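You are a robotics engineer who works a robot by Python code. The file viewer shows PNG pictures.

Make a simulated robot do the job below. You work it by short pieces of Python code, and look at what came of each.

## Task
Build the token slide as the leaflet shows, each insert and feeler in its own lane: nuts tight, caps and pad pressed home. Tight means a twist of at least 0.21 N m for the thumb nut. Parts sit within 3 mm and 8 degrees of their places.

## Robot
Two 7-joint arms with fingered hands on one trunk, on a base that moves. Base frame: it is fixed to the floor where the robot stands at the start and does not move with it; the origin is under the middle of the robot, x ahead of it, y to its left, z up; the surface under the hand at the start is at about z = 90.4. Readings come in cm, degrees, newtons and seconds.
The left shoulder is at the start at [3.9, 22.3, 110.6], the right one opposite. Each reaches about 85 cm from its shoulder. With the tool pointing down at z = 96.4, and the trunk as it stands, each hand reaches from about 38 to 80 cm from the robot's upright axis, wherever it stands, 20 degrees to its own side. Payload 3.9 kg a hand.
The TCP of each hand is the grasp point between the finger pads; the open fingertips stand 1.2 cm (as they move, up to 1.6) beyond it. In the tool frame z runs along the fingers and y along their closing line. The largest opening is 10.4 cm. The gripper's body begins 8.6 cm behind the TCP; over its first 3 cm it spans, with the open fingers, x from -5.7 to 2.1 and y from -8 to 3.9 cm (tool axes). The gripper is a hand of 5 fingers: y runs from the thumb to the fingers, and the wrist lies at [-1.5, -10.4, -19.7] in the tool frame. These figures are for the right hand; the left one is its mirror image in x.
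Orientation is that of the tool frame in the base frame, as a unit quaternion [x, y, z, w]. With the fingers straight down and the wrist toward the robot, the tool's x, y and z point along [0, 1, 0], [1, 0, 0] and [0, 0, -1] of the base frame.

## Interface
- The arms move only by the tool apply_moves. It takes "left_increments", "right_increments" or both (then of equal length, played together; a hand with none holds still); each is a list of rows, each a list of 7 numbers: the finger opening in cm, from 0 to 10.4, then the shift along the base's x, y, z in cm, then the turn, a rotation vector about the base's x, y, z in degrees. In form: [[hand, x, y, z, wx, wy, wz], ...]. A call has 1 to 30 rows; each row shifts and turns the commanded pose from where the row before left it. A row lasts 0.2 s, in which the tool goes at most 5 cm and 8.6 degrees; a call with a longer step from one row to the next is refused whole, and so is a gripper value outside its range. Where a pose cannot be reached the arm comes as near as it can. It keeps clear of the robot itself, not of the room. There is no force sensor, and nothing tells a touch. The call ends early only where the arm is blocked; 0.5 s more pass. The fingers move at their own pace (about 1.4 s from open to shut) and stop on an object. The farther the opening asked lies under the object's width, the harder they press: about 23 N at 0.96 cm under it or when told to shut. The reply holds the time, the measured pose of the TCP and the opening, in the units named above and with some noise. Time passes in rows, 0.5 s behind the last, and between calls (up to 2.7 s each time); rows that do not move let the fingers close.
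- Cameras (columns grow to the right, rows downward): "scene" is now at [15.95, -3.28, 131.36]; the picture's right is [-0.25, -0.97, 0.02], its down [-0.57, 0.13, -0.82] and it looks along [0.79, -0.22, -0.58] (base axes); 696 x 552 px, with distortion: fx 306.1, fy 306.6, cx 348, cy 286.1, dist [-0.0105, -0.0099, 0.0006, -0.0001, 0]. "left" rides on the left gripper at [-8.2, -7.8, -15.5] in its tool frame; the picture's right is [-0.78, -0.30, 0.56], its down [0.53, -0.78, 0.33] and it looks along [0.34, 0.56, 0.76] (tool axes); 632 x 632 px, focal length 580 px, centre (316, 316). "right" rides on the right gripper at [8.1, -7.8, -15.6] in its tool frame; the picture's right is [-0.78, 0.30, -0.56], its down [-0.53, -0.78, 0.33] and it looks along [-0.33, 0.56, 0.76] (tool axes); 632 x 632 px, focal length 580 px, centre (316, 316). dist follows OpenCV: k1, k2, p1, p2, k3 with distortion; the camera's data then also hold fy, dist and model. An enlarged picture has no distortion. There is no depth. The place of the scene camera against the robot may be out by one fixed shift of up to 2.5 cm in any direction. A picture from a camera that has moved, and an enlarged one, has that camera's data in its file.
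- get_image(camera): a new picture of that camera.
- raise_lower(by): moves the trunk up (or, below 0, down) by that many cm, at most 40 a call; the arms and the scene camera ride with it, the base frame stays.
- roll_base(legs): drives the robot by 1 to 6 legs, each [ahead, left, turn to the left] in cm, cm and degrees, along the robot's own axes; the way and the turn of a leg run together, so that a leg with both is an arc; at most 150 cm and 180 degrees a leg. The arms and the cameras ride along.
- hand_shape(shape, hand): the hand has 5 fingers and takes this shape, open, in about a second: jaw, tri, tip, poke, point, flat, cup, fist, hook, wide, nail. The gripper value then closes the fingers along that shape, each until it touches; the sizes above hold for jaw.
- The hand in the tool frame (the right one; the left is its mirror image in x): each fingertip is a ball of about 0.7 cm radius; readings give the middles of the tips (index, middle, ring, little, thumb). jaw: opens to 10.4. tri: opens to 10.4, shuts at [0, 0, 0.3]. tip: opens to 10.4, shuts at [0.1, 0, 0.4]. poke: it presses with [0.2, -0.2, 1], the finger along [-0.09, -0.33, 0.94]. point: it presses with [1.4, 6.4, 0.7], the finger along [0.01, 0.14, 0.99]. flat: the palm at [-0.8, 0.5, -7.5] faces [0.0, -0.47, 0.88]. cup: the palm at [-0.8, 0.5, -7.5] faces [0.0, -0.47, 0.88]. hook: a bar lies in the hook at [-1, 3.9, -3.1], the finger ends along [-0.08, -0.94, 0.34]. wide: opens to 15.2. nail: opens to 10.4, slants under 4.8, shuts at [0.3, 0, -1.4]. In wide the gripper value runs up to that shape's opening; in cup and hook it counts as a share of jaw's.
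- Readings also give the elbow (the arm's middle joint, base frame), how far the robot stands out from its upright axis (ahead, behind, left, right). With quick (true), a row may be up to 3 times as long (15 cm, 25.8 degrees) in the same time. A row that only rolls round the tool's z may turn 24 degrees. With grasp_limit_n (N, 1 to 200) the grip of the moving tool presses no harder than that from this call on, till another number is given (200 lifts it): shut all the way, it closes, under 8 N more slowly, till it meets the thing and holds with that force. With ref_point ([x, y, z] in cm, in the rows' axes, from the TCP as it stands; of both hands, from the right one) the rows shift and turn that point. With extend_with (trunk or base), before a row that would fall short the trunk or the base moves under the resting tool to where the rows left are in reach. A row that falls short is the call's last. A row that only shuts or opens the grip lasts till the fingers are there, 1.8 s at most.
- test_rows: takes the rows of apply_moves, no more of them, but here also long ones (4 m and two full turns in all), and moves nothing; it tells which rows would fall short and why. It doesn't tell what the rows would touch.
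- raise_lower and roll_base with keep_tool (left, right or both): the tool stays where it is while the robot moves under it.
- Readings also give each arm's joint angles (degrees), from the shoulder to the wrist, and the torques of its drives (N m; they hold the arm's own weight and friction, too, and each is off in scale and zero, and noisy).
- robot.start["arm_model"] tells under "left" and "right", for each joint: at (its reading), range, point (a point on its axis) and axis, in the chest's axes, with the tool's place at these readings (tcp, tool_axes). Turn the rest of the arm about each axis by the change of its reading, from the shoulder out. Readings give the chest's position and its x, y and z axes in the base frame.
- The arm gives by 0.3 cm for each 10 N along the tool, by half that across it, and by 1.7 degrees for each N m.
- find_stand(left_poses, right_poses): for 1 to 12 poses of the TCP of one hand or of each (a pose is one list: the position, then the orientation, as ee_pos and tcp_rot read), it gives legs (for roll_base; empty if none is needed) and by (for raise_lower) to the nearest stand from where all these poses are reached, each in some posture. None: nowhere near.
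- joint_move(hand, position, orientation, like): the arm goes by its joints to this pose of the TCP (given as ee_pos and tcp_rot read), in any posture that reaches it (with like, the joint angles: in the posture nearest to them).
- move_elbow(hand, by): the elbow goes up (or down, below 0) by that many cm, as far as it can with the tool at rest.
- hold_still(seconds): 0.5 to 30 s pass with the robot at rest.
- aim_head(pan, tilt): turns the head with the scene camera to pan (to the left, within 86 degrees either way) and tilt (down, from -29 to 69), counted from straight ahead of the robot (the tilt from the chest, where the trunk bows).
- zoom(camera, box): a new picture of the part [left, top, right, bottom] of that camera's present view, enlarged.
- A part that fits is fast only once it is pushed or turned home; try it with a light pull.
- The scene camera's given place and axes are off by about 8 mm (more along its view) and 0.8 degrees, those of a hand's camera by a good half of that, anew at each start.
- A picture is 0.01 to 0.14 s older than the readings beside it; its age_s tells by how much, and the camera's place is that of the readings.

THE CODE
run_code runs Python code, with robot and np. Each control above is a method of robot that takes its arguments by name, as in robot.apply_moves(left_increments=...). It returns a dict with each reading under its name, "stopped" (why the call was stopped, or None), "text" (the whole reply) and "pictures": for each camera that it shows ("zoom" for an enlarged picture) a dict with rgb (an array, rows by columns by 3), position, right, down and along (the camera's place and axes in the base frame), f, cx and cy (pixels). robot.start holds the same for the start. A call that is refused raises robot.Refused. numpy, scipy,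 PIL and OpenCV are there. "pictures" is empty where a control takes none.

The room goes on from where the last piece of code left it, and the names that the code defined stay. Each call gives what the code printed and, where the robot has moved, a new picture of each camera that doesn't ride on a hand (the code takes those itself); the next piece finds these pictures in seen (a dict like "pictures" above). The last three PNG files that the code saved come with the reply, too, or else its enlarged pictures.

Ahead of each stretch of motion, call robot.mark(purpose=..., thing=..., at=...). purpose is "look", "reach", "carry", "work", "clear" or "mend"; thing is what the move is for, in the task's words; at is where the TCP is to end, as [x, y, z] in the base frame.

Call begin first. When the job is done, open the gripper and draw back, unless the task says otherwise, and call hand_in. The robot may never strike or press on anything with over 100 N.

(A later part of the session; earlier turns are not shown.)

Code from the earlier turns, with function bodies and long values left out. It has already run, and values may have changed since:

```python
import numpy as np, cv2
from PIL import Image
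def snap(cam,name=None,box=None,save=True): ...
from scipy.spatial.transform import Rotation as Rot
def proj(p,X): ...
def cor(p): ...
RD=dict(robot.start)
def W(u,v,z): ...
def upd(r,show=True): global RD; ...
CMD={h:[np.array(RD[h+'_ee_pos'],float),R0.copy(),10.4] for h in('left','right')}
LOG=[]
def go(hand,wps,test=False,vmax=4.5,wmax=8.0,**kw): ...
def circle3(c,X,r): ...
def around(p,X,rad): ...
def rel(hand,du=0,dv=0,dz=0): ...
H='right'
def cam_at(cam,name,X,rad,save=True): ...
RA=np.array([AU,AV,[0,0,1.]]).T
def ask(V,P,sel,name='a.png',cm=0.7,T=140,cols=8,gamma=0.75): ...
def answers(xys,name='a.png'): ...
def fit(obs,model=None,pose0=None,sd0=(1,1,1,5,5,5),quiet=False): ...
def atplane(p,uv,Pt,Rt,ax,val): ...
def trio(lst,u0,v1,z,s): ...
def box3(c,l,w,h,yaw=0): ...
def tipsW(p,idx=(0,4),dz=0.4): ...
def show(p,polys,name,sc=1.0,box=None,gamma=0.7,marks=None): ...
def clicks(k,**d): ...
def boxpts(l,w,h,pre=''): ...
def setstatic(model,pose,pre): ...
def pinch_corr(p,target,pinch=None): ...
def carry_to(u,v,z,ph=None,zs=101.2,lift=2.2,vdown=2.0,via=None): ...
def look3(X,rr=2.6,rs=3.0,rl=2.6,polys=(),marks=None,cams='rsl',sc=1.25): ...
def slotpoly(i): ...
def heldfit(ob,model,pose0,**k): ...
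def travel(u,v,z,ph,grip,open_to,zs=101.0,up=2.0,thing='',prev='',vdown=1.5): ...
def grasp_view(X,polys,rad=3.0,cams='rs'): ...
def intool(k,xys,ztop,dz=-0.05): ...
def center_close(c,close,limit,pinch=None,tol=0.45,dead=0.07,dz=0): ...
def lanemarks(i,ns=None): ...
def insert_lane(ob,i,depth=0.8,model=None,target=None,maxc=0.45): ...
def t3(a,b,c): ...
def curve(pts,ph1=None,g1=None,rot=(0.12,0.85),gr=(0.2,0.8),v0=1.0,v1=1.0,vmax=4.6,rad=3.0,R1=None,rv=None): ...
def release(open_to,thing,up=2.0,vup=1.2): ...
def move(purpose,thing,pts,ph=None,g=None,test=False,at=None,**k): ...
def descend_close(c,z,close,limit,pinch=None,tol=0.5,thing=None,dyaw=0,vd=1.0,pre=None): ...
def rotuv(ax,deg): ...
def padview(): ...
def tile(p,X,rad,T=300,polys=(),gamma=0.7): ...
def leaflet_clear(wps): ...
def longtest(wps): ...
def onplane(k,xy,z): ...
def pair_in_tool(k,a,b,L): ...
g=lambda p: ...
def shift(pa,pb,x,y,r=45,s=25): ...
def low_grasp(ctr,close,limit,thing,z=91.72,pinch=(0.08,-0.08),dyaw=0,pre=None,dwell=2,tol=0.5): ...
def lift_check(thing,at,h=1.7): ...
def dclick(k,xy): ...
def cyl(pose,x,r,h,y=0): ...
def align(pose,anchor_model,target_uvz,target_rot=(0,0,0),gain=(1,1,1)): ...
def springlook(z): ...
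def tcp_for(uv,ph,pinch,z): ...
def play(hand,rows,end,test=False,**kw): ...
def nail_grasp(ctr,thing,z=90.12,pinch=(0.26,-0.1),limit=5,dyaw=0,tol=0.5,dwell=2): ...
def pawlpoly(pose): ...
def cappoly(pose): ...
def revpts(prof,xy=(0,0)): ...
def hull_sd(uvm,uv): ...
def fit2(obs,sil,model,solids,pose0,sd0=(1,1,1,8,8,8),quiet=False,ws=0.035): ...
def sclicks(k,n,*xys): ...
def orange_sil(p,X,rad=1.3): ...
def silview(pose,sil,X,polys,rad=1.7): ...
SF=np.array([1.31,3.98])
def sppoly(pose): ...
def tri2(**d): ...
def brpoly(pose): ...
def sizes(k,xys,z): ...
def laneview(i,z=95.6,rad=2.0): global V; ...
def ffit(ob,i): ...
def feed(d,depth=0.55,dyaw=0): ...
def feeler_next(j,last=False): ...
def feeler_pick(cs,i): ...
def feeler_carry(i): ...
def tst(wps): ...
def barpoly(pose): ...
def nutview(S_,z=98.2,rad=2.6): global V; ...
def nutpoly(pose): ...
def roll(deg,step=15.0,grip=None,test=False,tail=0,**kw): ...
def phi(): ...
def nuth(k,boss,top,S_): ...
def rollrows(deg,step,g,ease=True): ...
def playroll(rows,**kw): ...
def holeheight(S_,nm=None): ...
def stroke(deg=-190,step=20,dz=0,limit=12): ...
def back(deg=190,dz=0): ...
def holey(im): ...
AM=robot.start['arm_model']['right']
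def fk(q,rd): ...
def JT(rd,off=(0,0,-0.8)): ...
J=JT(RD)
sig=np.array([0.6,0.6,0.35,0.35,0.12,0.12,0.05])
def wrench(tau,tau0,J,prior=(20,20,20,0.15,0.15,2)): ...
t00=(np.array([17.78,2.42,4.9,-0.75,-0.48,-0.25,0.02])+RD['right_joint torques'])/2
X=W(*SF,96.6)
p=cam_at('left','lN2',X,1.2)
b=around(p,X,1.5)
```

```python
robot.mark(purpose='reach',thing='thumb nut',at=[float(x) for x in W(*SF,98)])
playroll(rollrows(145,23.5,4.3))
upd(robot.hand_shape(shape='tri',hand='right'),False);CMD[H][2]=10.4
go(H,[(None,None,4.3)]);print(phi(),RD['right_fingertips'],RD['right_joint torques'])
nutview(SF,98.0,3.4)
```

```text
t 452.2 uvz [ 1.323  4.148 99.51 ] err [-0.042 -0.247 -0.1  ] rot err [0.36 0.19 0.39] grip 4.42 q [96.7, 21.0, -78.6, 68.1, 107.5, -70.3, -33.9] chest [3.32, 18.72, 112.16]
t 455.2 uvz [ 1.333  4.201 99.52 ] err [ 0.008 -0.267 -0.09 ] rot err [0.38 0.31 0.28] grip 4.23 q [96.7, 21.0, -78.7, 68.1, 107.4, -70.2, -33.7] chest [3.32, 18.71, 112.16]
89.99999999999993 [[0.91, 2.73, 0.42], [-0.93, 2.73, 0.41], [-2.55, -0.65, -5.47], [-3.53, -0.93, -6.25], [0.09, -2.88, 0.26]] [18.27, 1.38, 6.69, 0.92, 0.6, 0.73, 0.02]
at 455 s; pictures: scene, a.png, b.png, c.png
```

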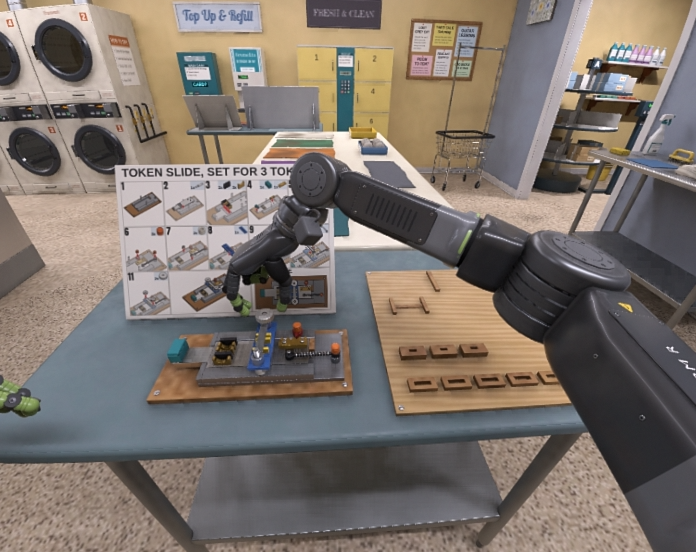

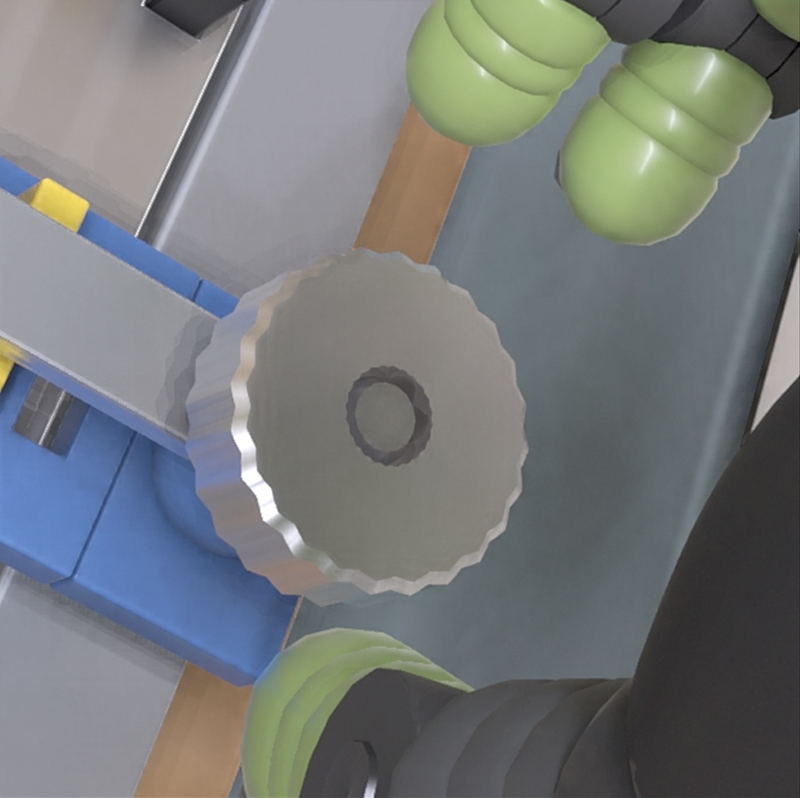

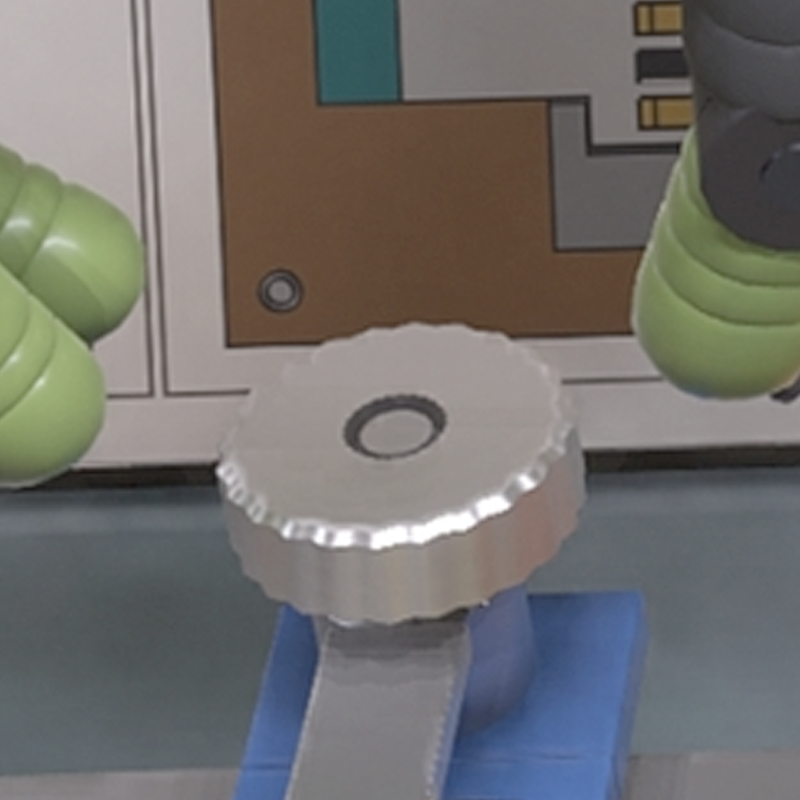

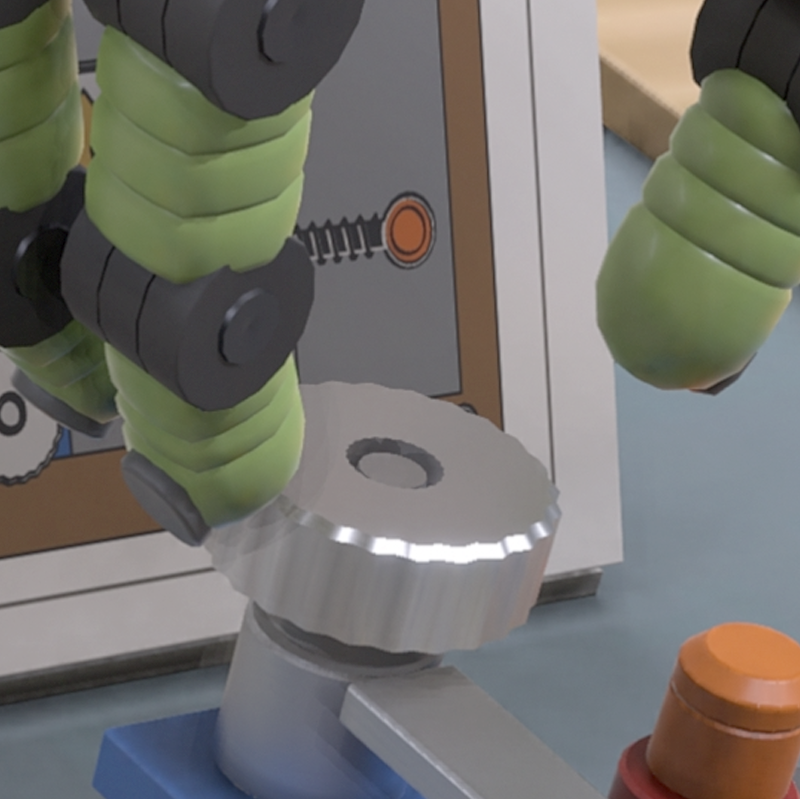

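```python
c=intool('a',[(388,416)],97.73,dz=0.1)[0];PN=np.array([0.0,0.0,0.0])
d=CMD[H][1]@np.r_[c[:2]-[0,0.02],0];print(RA.T@d);P=CMD[H][0]+d
go(H,[(P-[0,0,0.5],None,None,0.6),(np.r_[P[:2],97.98],None,None,0.5)]);tq0=np.array(RD['right_joint torques']);print(tq0)
robot.mark(purpose='work',thing='thumb nut',at=[float(x) for x in CMD[H][0]])
go(H,[(None,None,0.0),(None,None,None)],grasp_limit_n=200);tq1=np.array(RD['right_joint torques']);print(tq1,RD['right_fingertips'],wrench(tq1,tq0,JT(RD)))
nutview(SF,97.3,2.8)
```

```text
in tool [[0.07, -0.02, 1.98]] mean [ 0.07 -0.02  1.98]
[ 0.037 -0.073  0.   ]
t 456.5 uvz [ 1.35   4.113 97.77 ] err [-0.004 -0.244 -0.21 ] rot err [-0.   -0.    0.28] grip 4.27 q [96.3, 21.7, -78.9, 69.9, 106.2, -69.2, -33.0] chest [3.6, 18.71, 111.42]
[17.98  1.82  6.78  0.96  0.5   0.79  0.06]
t 458.5 uvz [ 1.523  4.167 97.85 ] err [ 0.016 -0.424 -0.13 ] rot err [-0.   -0.    0.28] grip 2.03 q [96.3, 21.7, -78.9, 69.8, 106.3, -69.2, -33.1] chest [3.56, 18.69, 111.45]
[18.8  -0.2   6.77  1.28  0.85  1.12  0.11] [[1.02, 1.69, 0.34], [-0.85, 1.85, 0.33], [-2.43, -0.69, -6.18], [-3.57, -0.83, -6.76], [-0.12, -1.85, 0.33]] (array([ 0.01,  2.69,  0.06, -0.07,  0.02,  0.01]), array([0.79, 0.74, 0.78, 0.13, 0.14, 0.1 ]))
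at 458 s; pictures: scene, a.png, b.png, c.png
```

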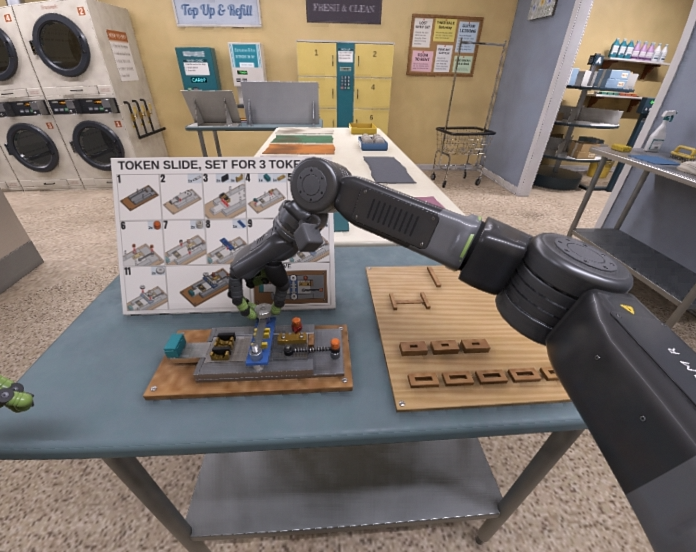

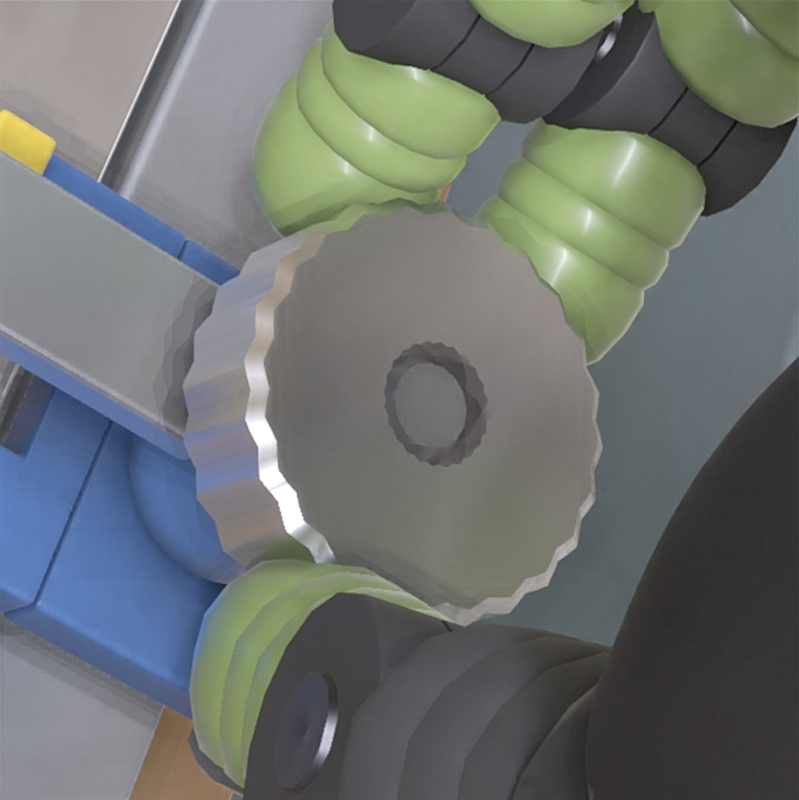

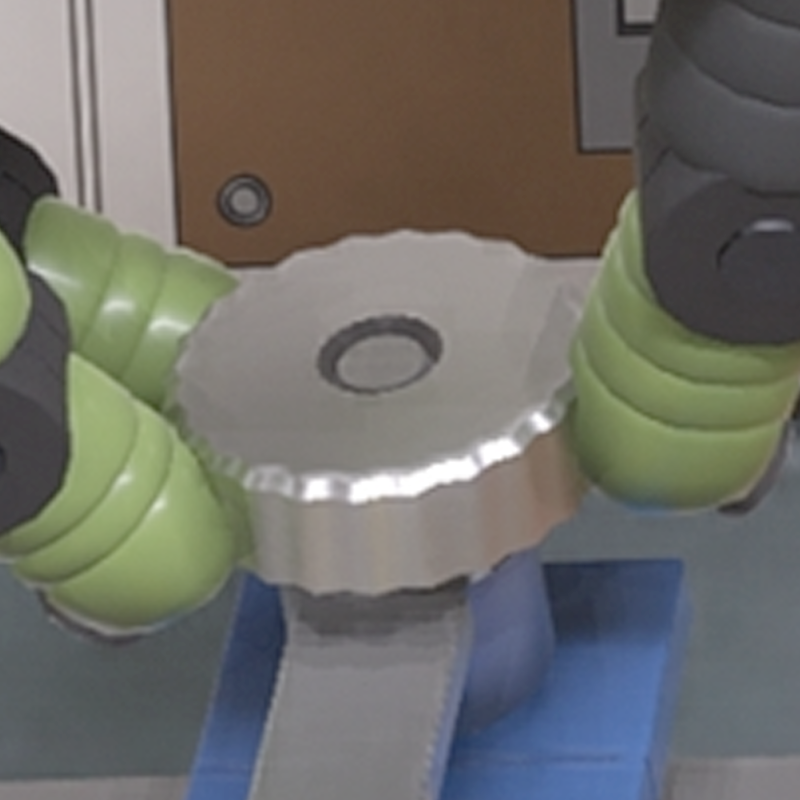

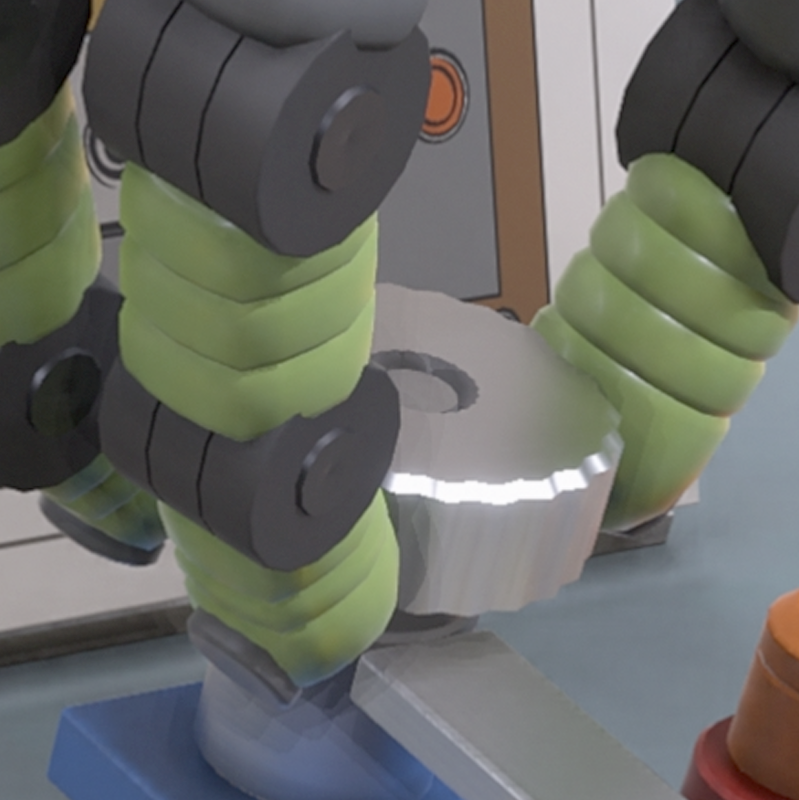

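```python
def knurl(S_,cam='scene',ztop=97.73):
    p=cam_at(cam,cam[0]+'K',W(*S_,97.3),1.9);c=cor(p);g=cv2.GaussianBlur(p['rgb'].astype(np.float32).mean(2),(0,0),0.8)
    # find the bore's dark ring to centre the model
    th=np.radians(np.arange(0,360,6));best=None
    def samp(uv): return cv2.remap(g,uv[None,:,0].astype(np.float32),uv[None,:,1].astype(np.float32),cv2.INTER_LINEAR)[0]
    def rg(r,z,th): return np.array([proj(c,W(S_[0]+r*np.cos(t),S_[1]+r*np.sin(t),z)) for t in th])
    a,b=rg(0.39,ztop,th),rg(0.47,ztop,th);s=np.linalg.norm(a[0]-a[30])/0.78
    for dx in np.arange(-0.45,0.45,0.012)*s:
        for dy in np.arange(-0.45,0.45,0.012)*s:
            v=(samp(b+[dx,dy])-samp(a+[dx,dy])).clip(-25,25).mean()
            if best is None or v>best[0]: best=(v,dx,dy)
    off=np.array(best[1:]);th=np.radians(np.arange(0,360,0.5))
    rows=[samp(rg(r,ztop-max(0,r-1.38),th)+off) for r in np.arange(1.25,1.47,0.01)]+[samp(rg(1.46,z,th)+off) for z in np.arange(ztop-0.1,ztop-1.15,-0.02)]
    return np.array(rows)
KS=[knurl(SF)];KR=[knurl(SF,'right')];TQ=[]
def twist(deg,S_):
    playroll([[0,0,0,0,0,0,deg/2]]*2);t=np.array(RD['right_joint torques']);TQ.append((phi(),t,dict(RD)))
    print(round(phi()),t,[RD['right_fingertips'][i] for i in(0,1,4)],wrench(t,tq0,JT(RD))[0]);KS.append(knurl(S_));KR.append(knurl(S_,'right'))
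def kshow():
    im=np.vstack([np.vstack([k[:,360:720],np.zeros((3,360))]) for k in KS[-5:]]);im2=np.vstack([np.vstack([k[:,360:720],np.zeros((3,360))]) for k in KR[-5:]])
    Image.fromarray(cv2.resize(np.hstack([im,im2]).clip(0,255).astype(np.uint8),None,fx=2,fy=2)).save('d.png')
twist(-6,SF);twist(-6,SF);kshow()
```

```text
t 459.3 uvz [ 1.401  4.061 97.73 ] err [-0.064 -0.284 -0.25 ] rot err [-0.06  0.36  0.38] grip 1.93 q [96.9, 22.9, -80.0, 73.0, 103.4, -66.8, -25.1] chest [3.55, 18.7, 111.45]
84 [19.56  1.31  7.49  0.7   0.38  1.51  0.15] [[0.93, 1.61, 0.43], [-0.87, 1.77, 0.5], [-0.2, -1.8, 0.28]] [ 1.98  1.79  1.5  -0.05 -0.03 -0.16]
t 460.1 uvz [ 1.374  4.046 97.74 ] err [-0.074 -0.254 -0.24 ] rot err [-0.18  0.27  0.47] grip 2.01 q [97.6, 24.1, -81.4, 76.4, 99.8, -64.1, -16.4] chest [3.54, 18.69, 111.45]
78 [19.5   0.81  7.71  0.33  0.25  1.5   0.14] [[0.91, 1.67, 0.44], [-0.97, 1.8, 0.34], [0.02, -1.75, 0.25]] [ 2.51  1.9   1.56 -0.08 -0.   -0.14]
at 460 s; pictures: scene, d.png
```

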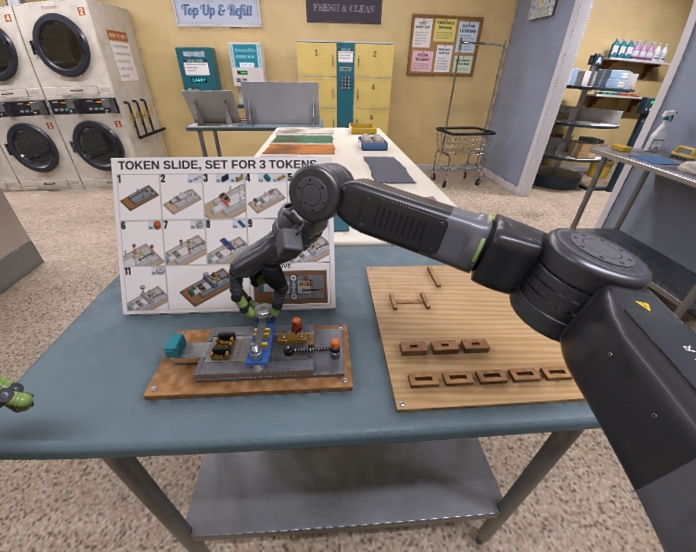

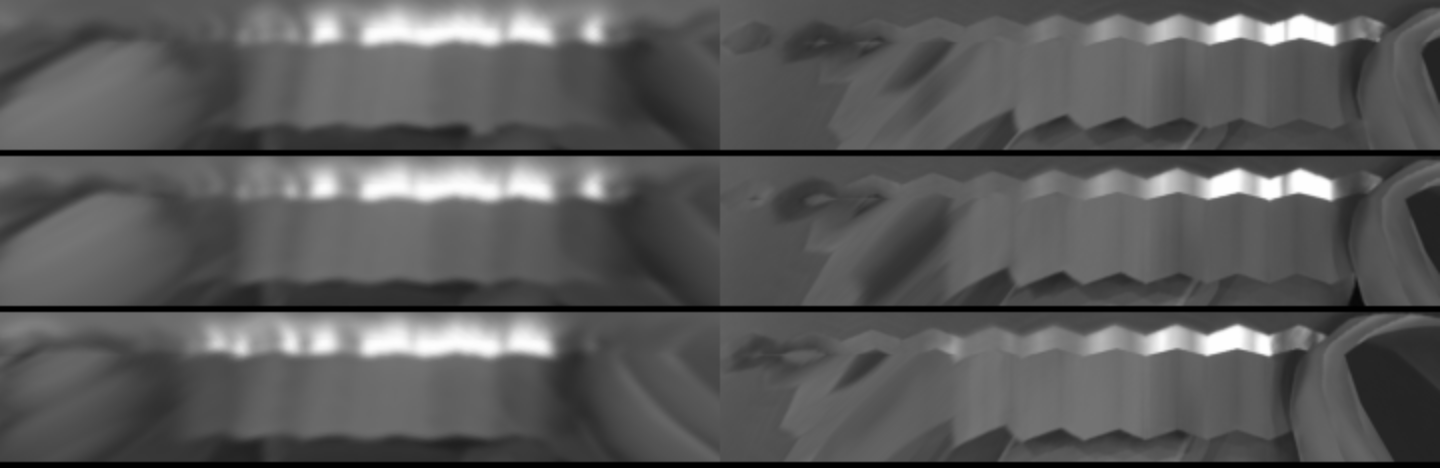

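```python
def frames(rd):
    q=rd['right_joint angles'];C=np.array(rd['chest axes']).T;Rt=np.eye(3);t=np.zeros(3);ax=[];pt=[];Rs=[]
    for i in range(7):
        a=Rt@np.array(AM['axis'][i]);p=Rt@np.array(AM['point'][i])+t;ax.append(C@a);pt.append(C@p/100)
        Q_=Rot.from_rotvec(a/np.linalg.norm(a)*np.radians(q[i]-AM['at'][i])).as_matrix();Rt=Q_@Rt;t=Q_@(t-p)+p;Rs.append(C@Rt)
    return ax,pt,Rs
def greg(rd,i):
    ax,pt,Rs=frames(rd);g=np.array([0,0,9.81]);f=[1.0]
    for k in range(i,7):
        if k>i: f.append(ax[i]@np.cross(pt[k]-pt[i],g))
        f+=[0.1*ax[i]@np.cross(Rs[k][:,j],g) for j in range(3)]
    return np.array(f)
RS=[l[2] for l in LOG if 'right_joint torques' in l[2] and l[0]=='right'];print(len(RS))
GM=[];RES=[]
for i in range(7):
    A=np.array([greg(r,i) for r in RS]);y=np.array([r['right_joint torques'][i] for r in RS]);w=np.ones(len(y))
    for it in range(12):
        x=np.linalg.solve(A.T@(A*w[:,None])+1e-3*np.eye(A.shape[1]),A.T@(w*y));e=y-A@x;s=1.48*np.median(np.abs(e));w=1/(1+(e/(2*s))**2)**2
    GM.append(x);RES.append(e);print(i+1,round(s,3))
def gres(rd): return np.array([rd['right_joint torques'][i]-greg(rd,i)@GM[i] for i in range(7)])
RES=np.array(RES).T
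for r in RS[-28:]: print(np.round(r['right_joint angles'][6]),r['right_grip_width'],gres(r).round(2))
print(JT(RD).round(3))
```

```text
179
1 0.442
2 0.521
3 0.204
4 0.292
5 0.097
6 0.088
7 0.052
-65.0 2.56 [-1.23 -0.04 -0.78  0.15  0.08 -0.22 -0.03]
63.0 2.59 [-0.25  0.81 -0.69 -0.1   0.1  -0.64 -0.08]
130.0 2.53 [-1.6   0.2  -0.79  0.23  0.79 -1.48 -0.18]
-75.0 4.2 [-0.77 -0.34  0.36 -0.14  0.14 -0.07 -0.04]
129.0 2.17 [ 0.06  0.24  0.    0.6   0.8  -1.39 -0.23]
-76.0 4.22 [-0.06  0.3  -0.11 -0.11 -0.04 -0.04  0.05]
130.0 1.87 [-2.27 -0.35 -0.68  1.19  1.64 -2.21 -0.44]
-75.0 4.24 [ 0.42 -0.54  0.13 -0.21 -0.05 -0.    0.04]
124.0 2.45 [-1.59 -0.85 -0.95  1.32  1.77 -2.21 -0.51]
-76.0 4.18 [ 0.25 -0.51 -0.06  0.02 -0.04  0.03  0.03]
124.0 2.22 [-2.11  0.48 -1.29  0.54  1.5  -2.48 -0.47]
-76.0 4.3 [ 0.14  0.17 -0.07  0.12 -0.05  0.12  0.01]
124.0 2.3 [-1.72  0.04 -1.05  0.92  1.53 -2.49 -0.43]
-76.0 4.2 [ 0.29 -0.37 -0.05 -0.32 -0.05 -0.07  0.06]
124.0 2.12 [-1.46  0.71 -1.48  0.42  1.33 -2.55 -0.47]
124.0 4.01 [-0.2  -0.29 -0.11 -0.04  0.01  0.01 -0.01]
-77.0 4.01 [ 0.04 -0.39 -0.27 -0.38 -0.05 -0.06  0.04]
-78.0 4.01 [ 0.08  0.23 -0.13  0.22 -0.03  0.01 -0.  ]
124.0 2.12 [ 0.28  0.04 -0.54 -0.89 -0.51 -0.08  0.12]
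-77.0 4.22 [-0.48  0.3  -0.26  0.38 -0.05  0.11  0.04]
123.0 1.17 [ 0.97 -6.03  2.94  0.84  0.3   2.95  0.29]
122.0 4.41 [ 0.1  -0.83 -0.04 -0.33  0.07 -0.05 -0.04]
-34.0 4.42 [ 0.17 -0.02 -0.22  0.08 -0.07  0.06  0.06]
-34.0 4.23 [-0.24 -0.05  0.1   0.2   0.06  0.05 -0.01]
-33.0 4.27 [-0.37  0.39  0.1   0.21 -0.03  0.1   0.03]
-33.0 2.03 [ 0.44 -1.62  0.09  0.53  0.32  0.43  0.08]
-25.0 1.93 [ 1.33 -0.11  0.66  0.08 -0.06  0.78  0.13]
-16.0 2.01 [ 1.45 -0.6   0.72 -0.15 -0.09  0.73  0.12]
[[ 0.14   0.001  0.53  -0.    -1.     0.003]
 [ 0.21  -0.524  0.009  0.038 -0.003 -0.999]
 [ 0.05   0.147  0.408  0.912 -0.408  0.036]
 [-0.301  0.205 -0.002 -0.099 -0.134  0.986]
 [-0.178  0.128  0.041  0.601  0.782  0.166]
 [ 0.136  0.16   0.096  0.798 -0.578 -0.171]
 [-0.032  0.027  0.009  0.229  0.553 -0.801]]
at 460 s; pictures: none, as the robot has not moved
```

```python
for l in LOG[-100:]:
    r=l[2];f=r['right_fingertips'];print(r['right_shape'],round(float(l[1][2]),1),r['right_grip_width'],f[0],f[1],f[2][2],f[3][2],f[4])
sig=np.array([0.44,0.52,0.2,0.29,0.097,0.088,0.052])
for ph,t,rd in TQ: print(wrench(gres(rd),np.zeros(7),JT(rd),prior=(20,20,20,0.3,0.3,2)))
```

```text
9]
nail 0.0 0.94 [0.38, 1.1, -1.48] [-0.92, -0.17, -5.69] -6.36 -6.89 [0.32, -1.35, -1.53]
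nail 2.2 2.18 [0.26, 1.81, -1.38] [-0.97, -0.26, -4.69] -5.56 -6.19 [0.19, -1.96, -1.44]
nail 0.0 0.0 [0.52, 0.35, -1.48] [-0.79, -0.29, -5.66] -6.33 -6.95 [0.13, -0.66, -1.65]
nail 0.0 1.02 [0.29, 1.11, -1.27] [-0.85, -0.45, -5.1] -5.78 -6.5 [0.22, -1.51, -1.48]
nail 0.0 0.99 [0.29, 1.11, -1.27] [-0.85, -0.45, -5.1] -5.91 -6.5 [0.22, -1.51, -1.48]
nail 2.8 2.84 [0.24, 2.1, -1.45] [-0.9, -0.35, -4.74] -5.61 -6.22 [0.17, -2.21, -1.49]
nail 2.8 2.84 [0.24, 2.1, -1.45] [-0.9, -0.35, -4.74] -5.61 -6.22 [0.17, -2.21, -1.49]
nail 0.0 1.49 [0.33, 1.32, -1.43] [-0.96, -0.38, -4.86] -5.61 -6.3 [0.28, -1.52, -1.49]
nail 0.0 1.3 [0.33, 1.32, -1.43] [-0.91, -0.33, -5.59] -6.27 -6.87 [0.24, -1.49, -1.52]
nail 0.0 1.3 [0.33, 1.32, -1.43] [-0.91, -0.33, -5.59] -6.44 -6.87 [0.24, -1.49, -1.52]
nail 0.0 1.24 [0.33, 1.32, -1.43] [-0.95, -0.39, -5.67] -6.39 -7.07 [0.22, -1.54, -1.49]
nail 0.0 1.24 [0.33, 1.32, -1.43] [-0.95, -0.39, -5.67] -6.39 -7.07 [0.22, -1.54, -1.49]
nail 2.8 2.72 [0.25, 2.14, -1.27] [-0.89, -0.41, -4.64] -5.51 -6.14 [0.14, -2.22, -1.5]
nail 2.8 2.72 [0.25, 2.14, -1.27] [-0.89, -0.41, -4.64] -5.51 -6.14 [0.14, -2.22, -1.5]
nail 0.0 1.38 [0.28, 1.32, -1.45] [-0.91, -0.26, -5.2] -6.1 -6.59 [0.28, -1.59, -1.53]
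nail 0.0 1.35 [0.28, 1.32, -1.45] [-0.89, -0.44, -5.3] -6.13 -6.63 [0.28, -1.59, -1.53]
nail 0.0 1.16 [0.28, 1.25, -1.27] [-0.87, -0.35, -5.67] -6.4 -6.93 [0.28, -1.59, -1.53]
nail 0.0 1.11 [0.28, 1.25, -1.27] [-0.82, -0.29, -5.66] -6.4 -6.86 [0.52, -1.58, -1.55]
nail 0.0 1.14 [0.35, 1.19, -1.33] [-0.82, -0.29, -5.66] -6.4 -6.86 [0.53, -1.56, -1.5]
nail 0.0 1.18 [0.39, 1.23, -1.41] [-0.82, -0.29, -5.66] -6.4 -6.86 [0.39, -1.55, -1.58]
nail 2.8 2.72 [0.2, 2.15, -1.46] [-0.88, -0.29, -4.63] -5.62 -6.14 [0.29, -2.22, -1.47]
nail 4.2 4.13 [0.23, 2.78, -1.28] [-0.88, -0.29, -4.63] -5.62 -6.14 [0.2, -2.84, -1.53]
nail 0.0 2.87 [0.19, 2.0, -1.47] [-0.95, -0.31, -4.89] -5.69 -6.42 [0.23, -2.26, -1.48]
nail 0.0 2.65 [0.19, 2.0, -1.47] [-0.93, -0.1, -5.86] -6.56 -6.98 [0.15, -2.23, -1.47]
nail 0.0 2.62 [0.19, 2.0, -1.47] [-0.93, -0.1, -5.86] -6.59 -6.98 [0.15, -2.23, -1.47]
nail 0.0 2.62 [0.19, 2.0, -1.47] [-0.93, -0.1, -5.86] -6.59 -6.98 [0.15, -2.23, -1.47]
nail 0.0 2.67 [0.19, 2.0, -1.47] [-0.93, -0.1, -5.86] -6.59 -6.98 [0.15, -2.23, -1.47]
nail 4.0 4.01 [0.07, 2.72, -1.3] [-0.85, -0.48, -4.73] -5.67 -6.18 [0.18, -2.75, -1.49]
nail 4.0 4.01 [0.07, 2.72, -1.3] [-0.85, -0.48, -4.73] -5.54 -6.18 [0.18, -2.75, -1.49]
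tip 3.5 3.55 [-0.01, 2.33, 0.38] [-0.9, -0.4, -4.71] -5.6 -6.18 [0.02, -2.51, 0.31]
tip 0.0 2.08 [-0.04, 1.6, 0.34] [-0.86, -0.37, -5.29] -6.09 -6.56 [-0.02, -1.86, 0.36]
tip 0.0 2.08 [-0.04, 1.6, 0.34] [-0.8, -0.32, -5.92] -6.47 -6.91 [-0.01, -1.94, 0.29]
tip 0.0 2.17 [-0.04, 1.6, 0.34] [-0.8, -0.32, -5.92] -6.52 -6.91 [-0.02, -1.81, 0.19]
tip 0.0 2.17 [-0.04, 1.6, 0.34] [-0.8, -0.32, -5.92] -6.52 -6.91 [-0.02, -1.81, 0.19]
tip 0.0 2.17 [-0.04, 1.6, 0.34] [-0.8, -0.32, -5.92] -6.52 -6.91 [-0.02, -1.81, 0.19]
tip 3.3 3.4 [0.02, 2.41, 0.39] [-0.82, -0.36, -4.65] -5.62 -6.19 [-0.04, -2.41, 0.35]
tip 3.4 3.46 [0.02, 2.41, 0.39] [-0.82, -0.36, -4.65] -5.62 -6.19 [0.0, -2.55, 0.27]
tip 0.0 1.94 [0.05, 1.47, 0.31] [-0.78, -0.43, -4.86] -5.79 -6.45 [-0.01, -1.91, 0.32]
tip 0.0 1.93 [0.05, 1.47, 0.31] [-0.77, -0.25, -5.92] -6.46 -7.05 [-0.01, -1.91, 0.32]
tip 0.0 1.85 [0.05, 1.47, 0.31] [-0.83, -0.26, -5.94] -6.55 -7.13 [0.08, -1.93, 0.29]
tip 0.0 1.85 [0.05, 1.47, 0.31] [-0.83, -0.26, -5.94] -6.55 -7.13 [0.08, -1.93, 0.29]
tip 0.0 1.85 [0.05, 1.47, 0.31] [-0.83, -0.26, -5.94] -6.55 -7.13 [0.08, -1.93, 0.29]
tip 3.3 3.13 [0.02, 2.4, 0.43] [-0.83, -0.4, -4.68] -5.42 -6.18 [0.03, -2.4, 0.21]
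tip 3.4 3.13 [0.02, 2.4, 0.43] [-0.83, -0.4, -4.68] -5.42 -6.18 [0.03, -2.4, 0.21]
tip 0.0 1.9 [0.03, 1.65, 0.41] [-0.82, -0.29, -5.79] -6.4 -6.95 [-0.02, -1.88, 0.28]
tip 0.0 1.9 [0.03, 1.65, 0.41] [-0.82, -0.29, -5.79] -6.46 -7.02 [-0.02, -1.88, 0.28]
tip 0.0 1.7 [-0.07, 1.54, 0.4] [-0.82, -0.29, -5.79] -6.58 -7.02 [0.06, -1.85, 0.3]
tip 0.0 1.7 [0.0, 1.66, 0.4] [-0.82, -0.29, -5.79] -6.58 -7.02 [0.03, -1.89, 0.31]
tip 0.0 1.7 [0.0, 1.66, 0.4] [-0.82, -0.29, -5.79] -6.58 -7.02 [0.06, -1.7, 0.38]
tip 3.3 3.37 [0.04, 2.35, 0.47] [-0.82, -0.33, -4.8] -5.51 -6.24 [0.02, -2.41, 0.32]
tip 2.4 2.48 [0.05, 1.96, 0.41] [-0.87, -0.39, -4.69] -5.51 -6.22 [0.0, -2.0, 0.33]
tip 0.0 0.53 [0.1, 0.91, 0.34] [-0.91, -0.33, -5.19] -6.1 -6.63 [0.09, -1.22, 0.32]
tip 0.0 0.53 [0.1, 0.91, 0.34] [-0.79, -0.14, -5.91] -6.46 -7.06 [0.09, -1.22, 0.32]
tip 0.0 0.57 [0.08, 0.95, 0.4] [-0.79, -0.14, -5.91] -6.46 -7.06 [0.14, -1.19, 0.26]
tip 0.0 0.57 [0.08, 0.95, 0.4] [-0.79, -0.14, -5.91] -6.46 -7.06 [0.14, -1.19, 0.26]
tip 0.0 0.57 [0.08, 0.95, 0.4] [-0.79, -0.14, -5.91] -6.46 -7.06 [0.14, -1.19, 0.26]
tip 0.0 0.57 [0.08, 0.95, 0.4] [-0.79, -0.14, -5.91] -6.46 -7.06 [0.14, -1.19, 0.26]
tip 2.4 2.52 [0.01, 1.97, 0.42] [-0.8, -0.41, -4.76] -5.49 -6.23 [0.04, -1.96, 0.3]
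tip 4.2 4.14 [-0.03, 2.82, 0.38] [-0.83, -0.43, -4.71] -5.49 -6.23 [-0.03, -2.89, 0.29]
tip 0.0 2.53 [0.0, 1.89, 0.37] [-0.89, -0.4, -5.35] -6.14 -6.87 [0.01, -1.96, 0.31]
tip 0.0 2.57 [0.16, 1.91, 0.37] [-0.85, -0.27, -5.76] -6.52 -7.07 [0.01, -1.96, 0.31]
tip 0.0 2.63 [0.16, 1.91, 0.37] [-0.85, -0.27, -5.76] -6.6 -7.02 [0.05, -1.86, 0.17]
tip 0.0 2.51 [0.16, 1.91, 0.37] [-0.85, -0.27, -5.76] -6.6 -7.02 [0.1, -1.81, 0.23]
tip 0.0 2.56 [0.14, 1.81, 0.37] [-0.85, -0.27, -5.76] -6.6 -7.02 [0.1, -1.81, 0.23]
tip 0.0 2.59 [0.06, 2.08, 0.47] [-0.85, -0.27, -5.76] -6.6 -7.02 [0.34, -1.87, 0.37]
tip 0.0 2.53 [0.13, 1.7, 0.3] [-0.85, -0.27, -5.76] -6.6 -7.02 [0.2, -2.07, 0.21]
tip 4.3 4.2 [-0.09, 2.76, 0.42] [-0.87, -0.41, -4.72] -5.49 -6.27 [0.0, -3.0, 0.38]
tip 0.0 2.17 [0.15, 1.57, 0.45] [-0.75, -0.29, -5.81] -6.47 -6.94 [0.13, -2.2, 0.34]
tip 4.3 4.22 [0.0, 2.75, 0.4] [-0.89, -0.4, -4.67] -5.47 -6.19 [-0.03, -2.96, 0.31]
tip 0.0 1.87 [0.1, 1.52, 0.43] [-0.79, -0.15, -5.82] -6.66 -7.18 [0.24, -2.21, 0.36]
tip 4.3 4.24 [0.02, 2.87, 0.43] [-0.85, -0.37, -4.7] -5.5 -6.17 [0.03, -2.93, 0.37]
tip 0.0 2.45 [0.09, 1.58, 0.33] [-0.9, -0.16, -5.92] -6.66 -7.02 [0.28, -2.05, 0.29]
tip 4.3 4.18 [0.07, 2.8, 0.41] [-0.94, -0.39, -4.77] -5.61 -6.18 [0.03, -2.93, 0.27]
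tip 0.0 2.22 [0.02, 1.81, 0.38] [-0.78, -0.25, -5.94] -6.59 -7.12 [0.18, -1.98, 0.41]
tip 4.3 4.3 [0.03, 2.81, 0.31] [-0.75, -0.44, -4.86] -5.55 -6.27 [0.14, -3.0, 0.22]
tip 0.0 2.3 [0.04, 1.61, 0.46] [-0.86, -0.15, -5.9] -6.56 -7.16 [0.37, -2.08, 0.33]
tip 4.3 4.2 [-0.04, 2.76, 0.4] [-0.96, -0.41, -4.75] -5.58 -6.26 [0.02, -3.05, 0.34]
tip 0.0 2.12 [0.1, 1.71, 0.4] [-0.89, -0.31, -5.78] -6.61 -7.12 [0.34, -2.01, 0.32]
tip 4.3 4.01 [0.0, 2.79, 0.43] [-0.9, -0.38, -4.7] -5.68 -6.28 [-0.02, -2.87, 0.33]
tip 4.3 4.01 [0.0, 2.79, 0.43] [-0.9, -0.38, -4.7] -5.58 -6.22 [-0.02, -2.87, 0.33]
tip 4.3 4.01 [0.0, 2.79, 0.43] [-0.9, -0.38, -4.7] -5.58 -6.22 [-0.02, -2.87, 0.33]
tip 0.0 2.12 [0.09, 1.7, 0.4] [-0.84, -0.3, -5.74] -6.52 -7.22 [-0.32, -2.2, 0.35]
tip 4.3 4.22 [-0.04, 2.83, 0.48] [-0.9, -0.45, -4.72] -5.63 -6.14 [0.03, -3.05, 0.34]
tip 0.0 1.17 [0.06, 1.0, 0.29] [-0.98, -0.27, -5.87] -6.48 -7.06 [-1.18, -0.07, -0.33]
tip 4.3 4.41 [-0.02, 2.86, 0.39] [-0.88, -0.4, -4.65] -5.57 -6.24 [-0.02, -3.01, 0.26]
tip 4.3 4.42 [-0.01, 2.8, 0.38] [-0.88, -0.4, -4.65] -5.57 -6.24 [-0.02, -3.01, 0.26]
tri 4.3 4.23 [0.91, 2.73, 0.42] [-0.93, 2.73, 0.41] -5.47 -6.25 [0.09, -2.88, 0.26]
tri 4.3 4.27 [0.91, 2.73, 0.42] [-0.93, 2.73, 0.41] -5.47 -6.25 [0.09, -2.88, 0.26]
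tri 0.0 2.03 [1.02, 1.69, 0.34] [-0.85, 1.85, 0.33] -6.18 -6.76 [-0.12, -1.85, 0.33]
tri 0.0 1.93 [0.93, 1.61, 0.43] [-0.87, 1.77, 0.5] -6.44 -7.06 [-0.2, -1.8, 0.28]
tri 0.0 2.01 [0.91, 1.67, 0.44] [-0.97, 1.8, 0.34] -6.49 -7.05 [0.02, -1.75, 0.25]
(array([ 1.07,  1.95,  1.03,  0.01, -0.21, -0.28]), array([1.12, 0.84, 0.55, 0.2 , 0.23, 0.14]))
(array([ 1.63,  2.28,  1.26, -0.09, -0.08, -0.2 ]), array([1.1 , 0.86, 0.55, 0.2 , 0.23, 0.13]))
at 460 s; pictures: none, as the robot has not moved
```

```python
playroll([[0,0,0,0,0,0,-10],[0,0,0,0,0,0,-12]]);t=np.array(RD['right_joint torques']);TQ.append((phi(),t,dict(RD)))
print(round(phi()),gres(RD).round(2),[RD['right_fingertips'][i] for i in(0,1,4)],wrench(gres(RD),np.zeros(7),JT(RD),prior=(20,20,20,0.3,0.3,2)));KS.append(knurl(SF));KR.append(knurl(SF,'right'));kshow()
LP=snap('right','rLoad',save=False);Image.fromarray(LP['rgb']).save('a.png')
```

```text
t 460.8 uvz [ 1.385  3.936 97.81 ] err [-0.184 -0.244 -0.17 ] rot err [-0.   -0.    0.76] grip 1.97 q [102.4, 26.2, -88.4, 86.1, 85.7, -59.2, 17.1] chest [3.47, 18.7, 111.36]
56 [ 0.24  1.26  0.88 -0.88 -0.5   0.49  0.16] [[0.95, 1.55, 0.49], [-1.04, 1.78, 0.31], [-0.22, -1.78, 0.38]] (array([ 2.33, -0.1 ,  0.95,  0.22, -0.12, -0.21]), array([1.03, 0.93, 0.55, 0.2 , 0.22, 0.12]))
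at 461 s; pictures: scene, d.png, a.png
```

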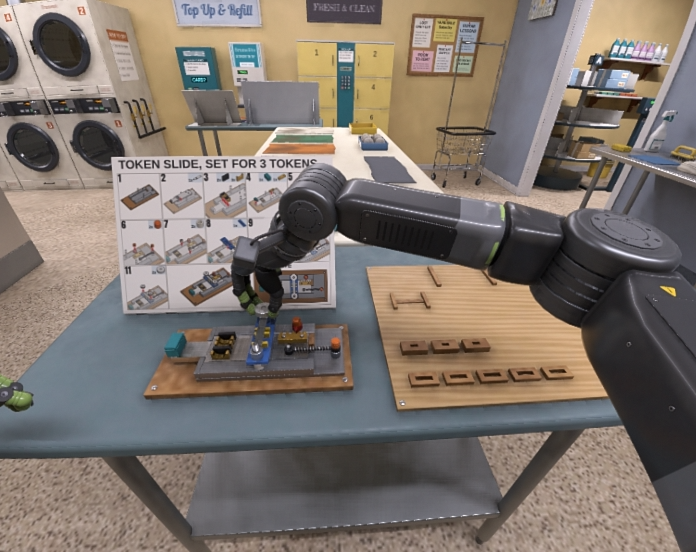

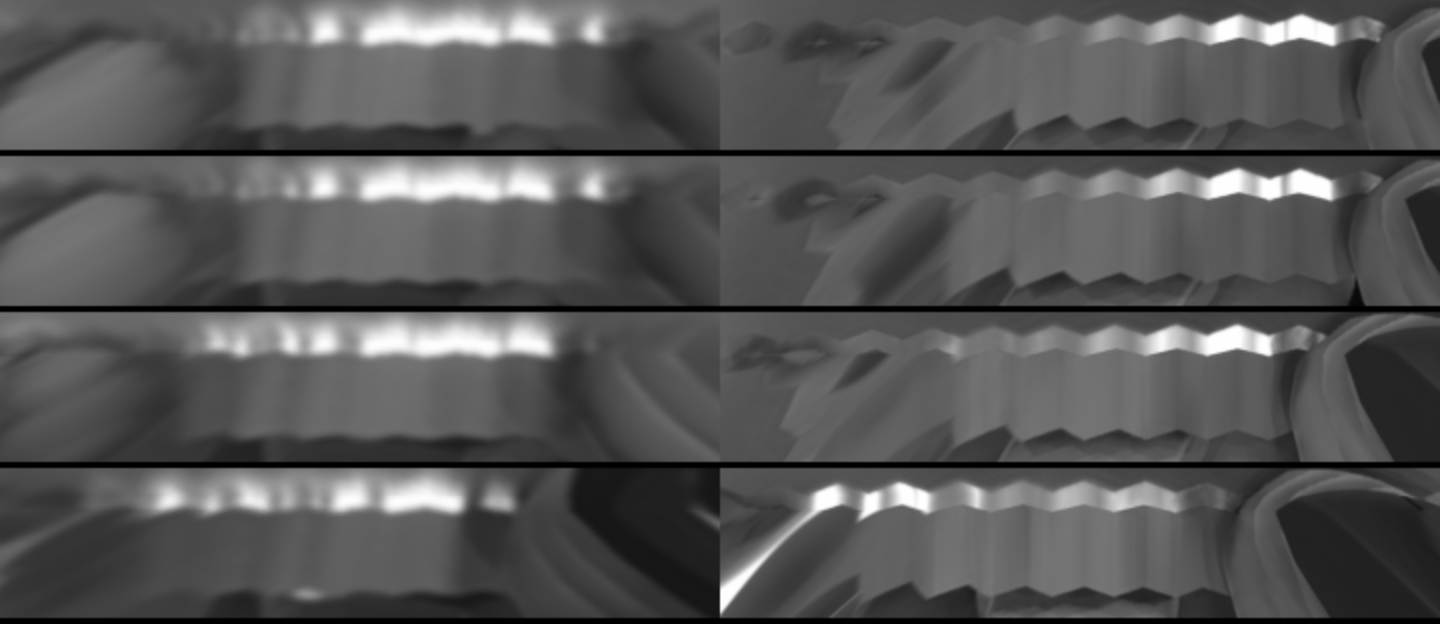

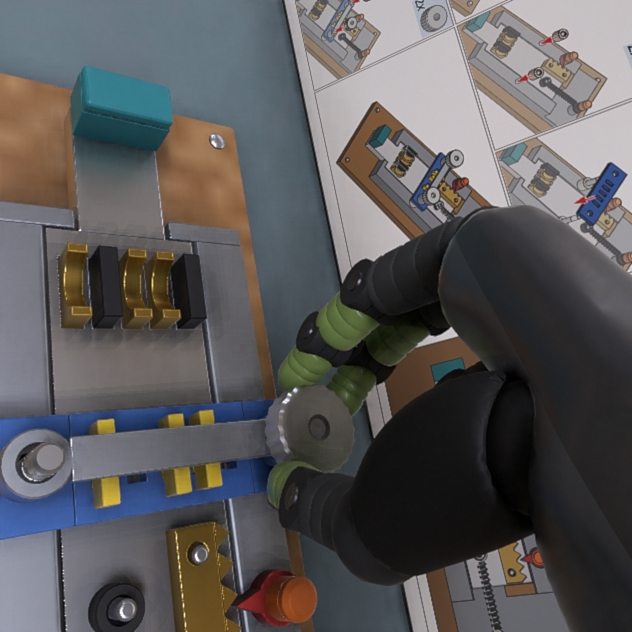

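```python
def brisk(S_,a=-22):
    playroll([[0,0,0,0,0,0,a*0.45],[0,0,0,0,0,0,a*0.55]]);t=np.array(RD['right_joint torques']);TQ.append((phi(),t,dict(RD)))
    print(round(phi()),gres(RD).round(2),[RD['right_fingertips'][i] for i in(0,1,4)],wrench(gres(RD),np.zeros(7),JT(RD),prior=(20,20,20,0.3,0.3,2))[0]);KS.append(knurl(S_,'left'));KR.append(knurl(S_,'right'))
def kshow(n=4):
    im=np.vstack([np.vstack([k[:,200:720],np.zeros((3,520))]) for k in KR[-n:]])
    Image.fromarray(cv2.resize(im.clip(0,255).astype(np.uint8),None,fx=2,fy=2)).save('d.png')
brisk(SF);kshow();LP=snap('right','rLoad',save=False);look3(W(*SF,97.2),rr=2.8,rl=2.8,cams='rl');
```

```text
t 461.7 uvz [ 1.336  3.977 97.83 ] err [-0.134 -0.204 -0.15 ] rot err [-0.   -0.    0.64] grip 1.97 q [105.4, 24.0, -92.8, 90.7, 72.3, -64.8, 48.9] chest [3.31, 18.83, 111.54]
34 [ 0.39  2.07  0.51 -1.41 -0.97 -0.15  0.19] [[0.94, 1.64, 0.25], [-1.04, 1.78, 0.31], [-0.3, -1.86, 0.27]] [ 2.72 -1.52  1.16  0.06 -0.23 -0.35]
at 462 s; pictures: scene, d.png, a.png, c.png
```

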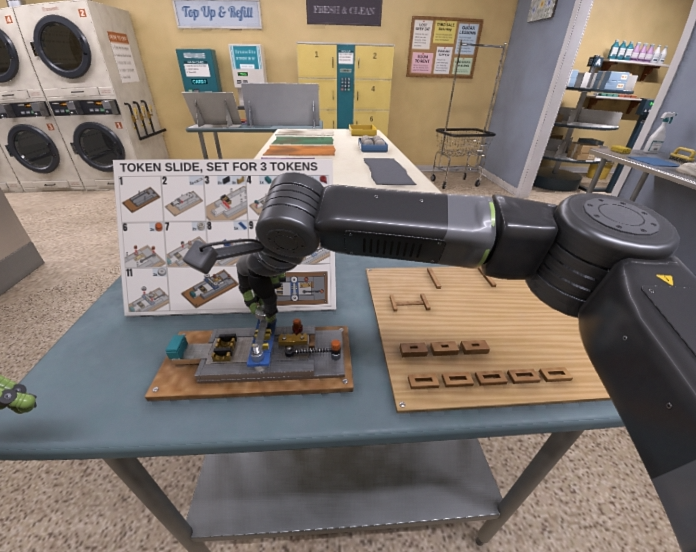

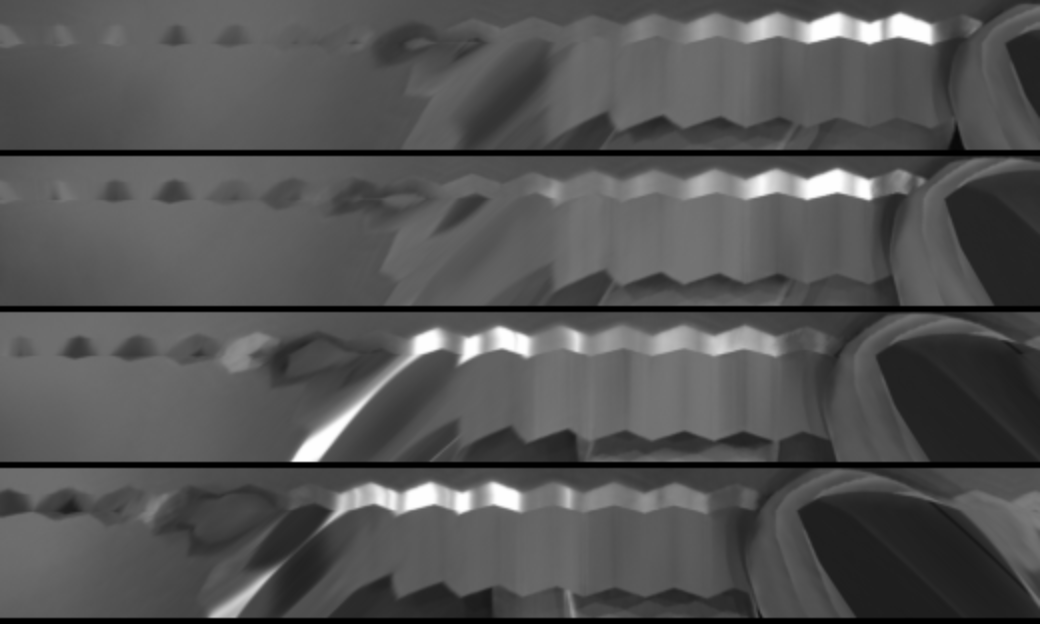

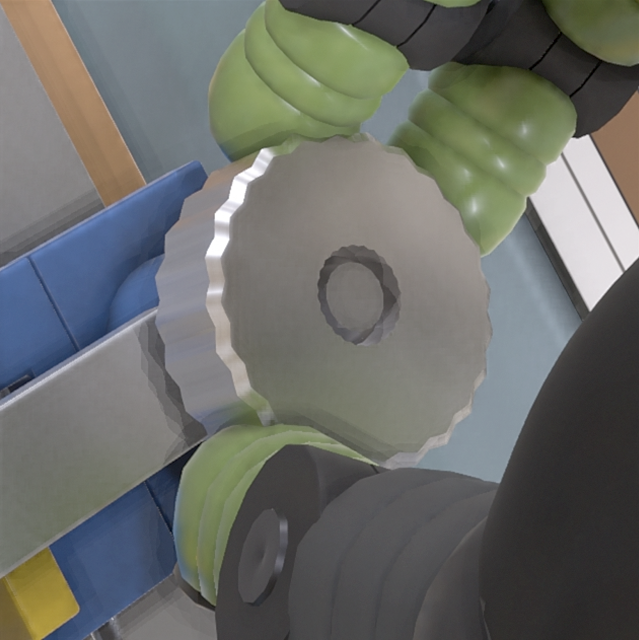

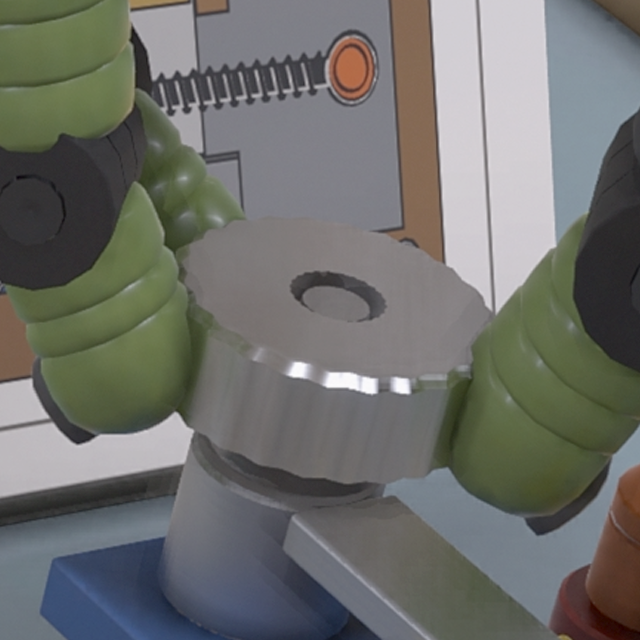

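```python
p=cam_at('right','rK2',W(*SF,97.73),1.2);g=p['rgb'].astype(np.float32).mean(2);hp=cv2.GaussianBlur(g,(0,0),1.5)-cv2.GaussianBlur(g,(0,0),14)
Image.fromarray(np.hstack([p['rgb'],np.repeat((128+hp*18).clip(0,255).astype(np.uint8)[...,None],3,2)])).save('a.png')
p=cam_at('left','lK2',W(*SF,96.9),1.2);b=around(p,W(*SF,96.9),1.6);show(p,[],'c.png',box=b,sc=900/(b[2]-b[0]),gamma=0.55)
```

```text
at 462 s; pictures: a.png, c.png
```

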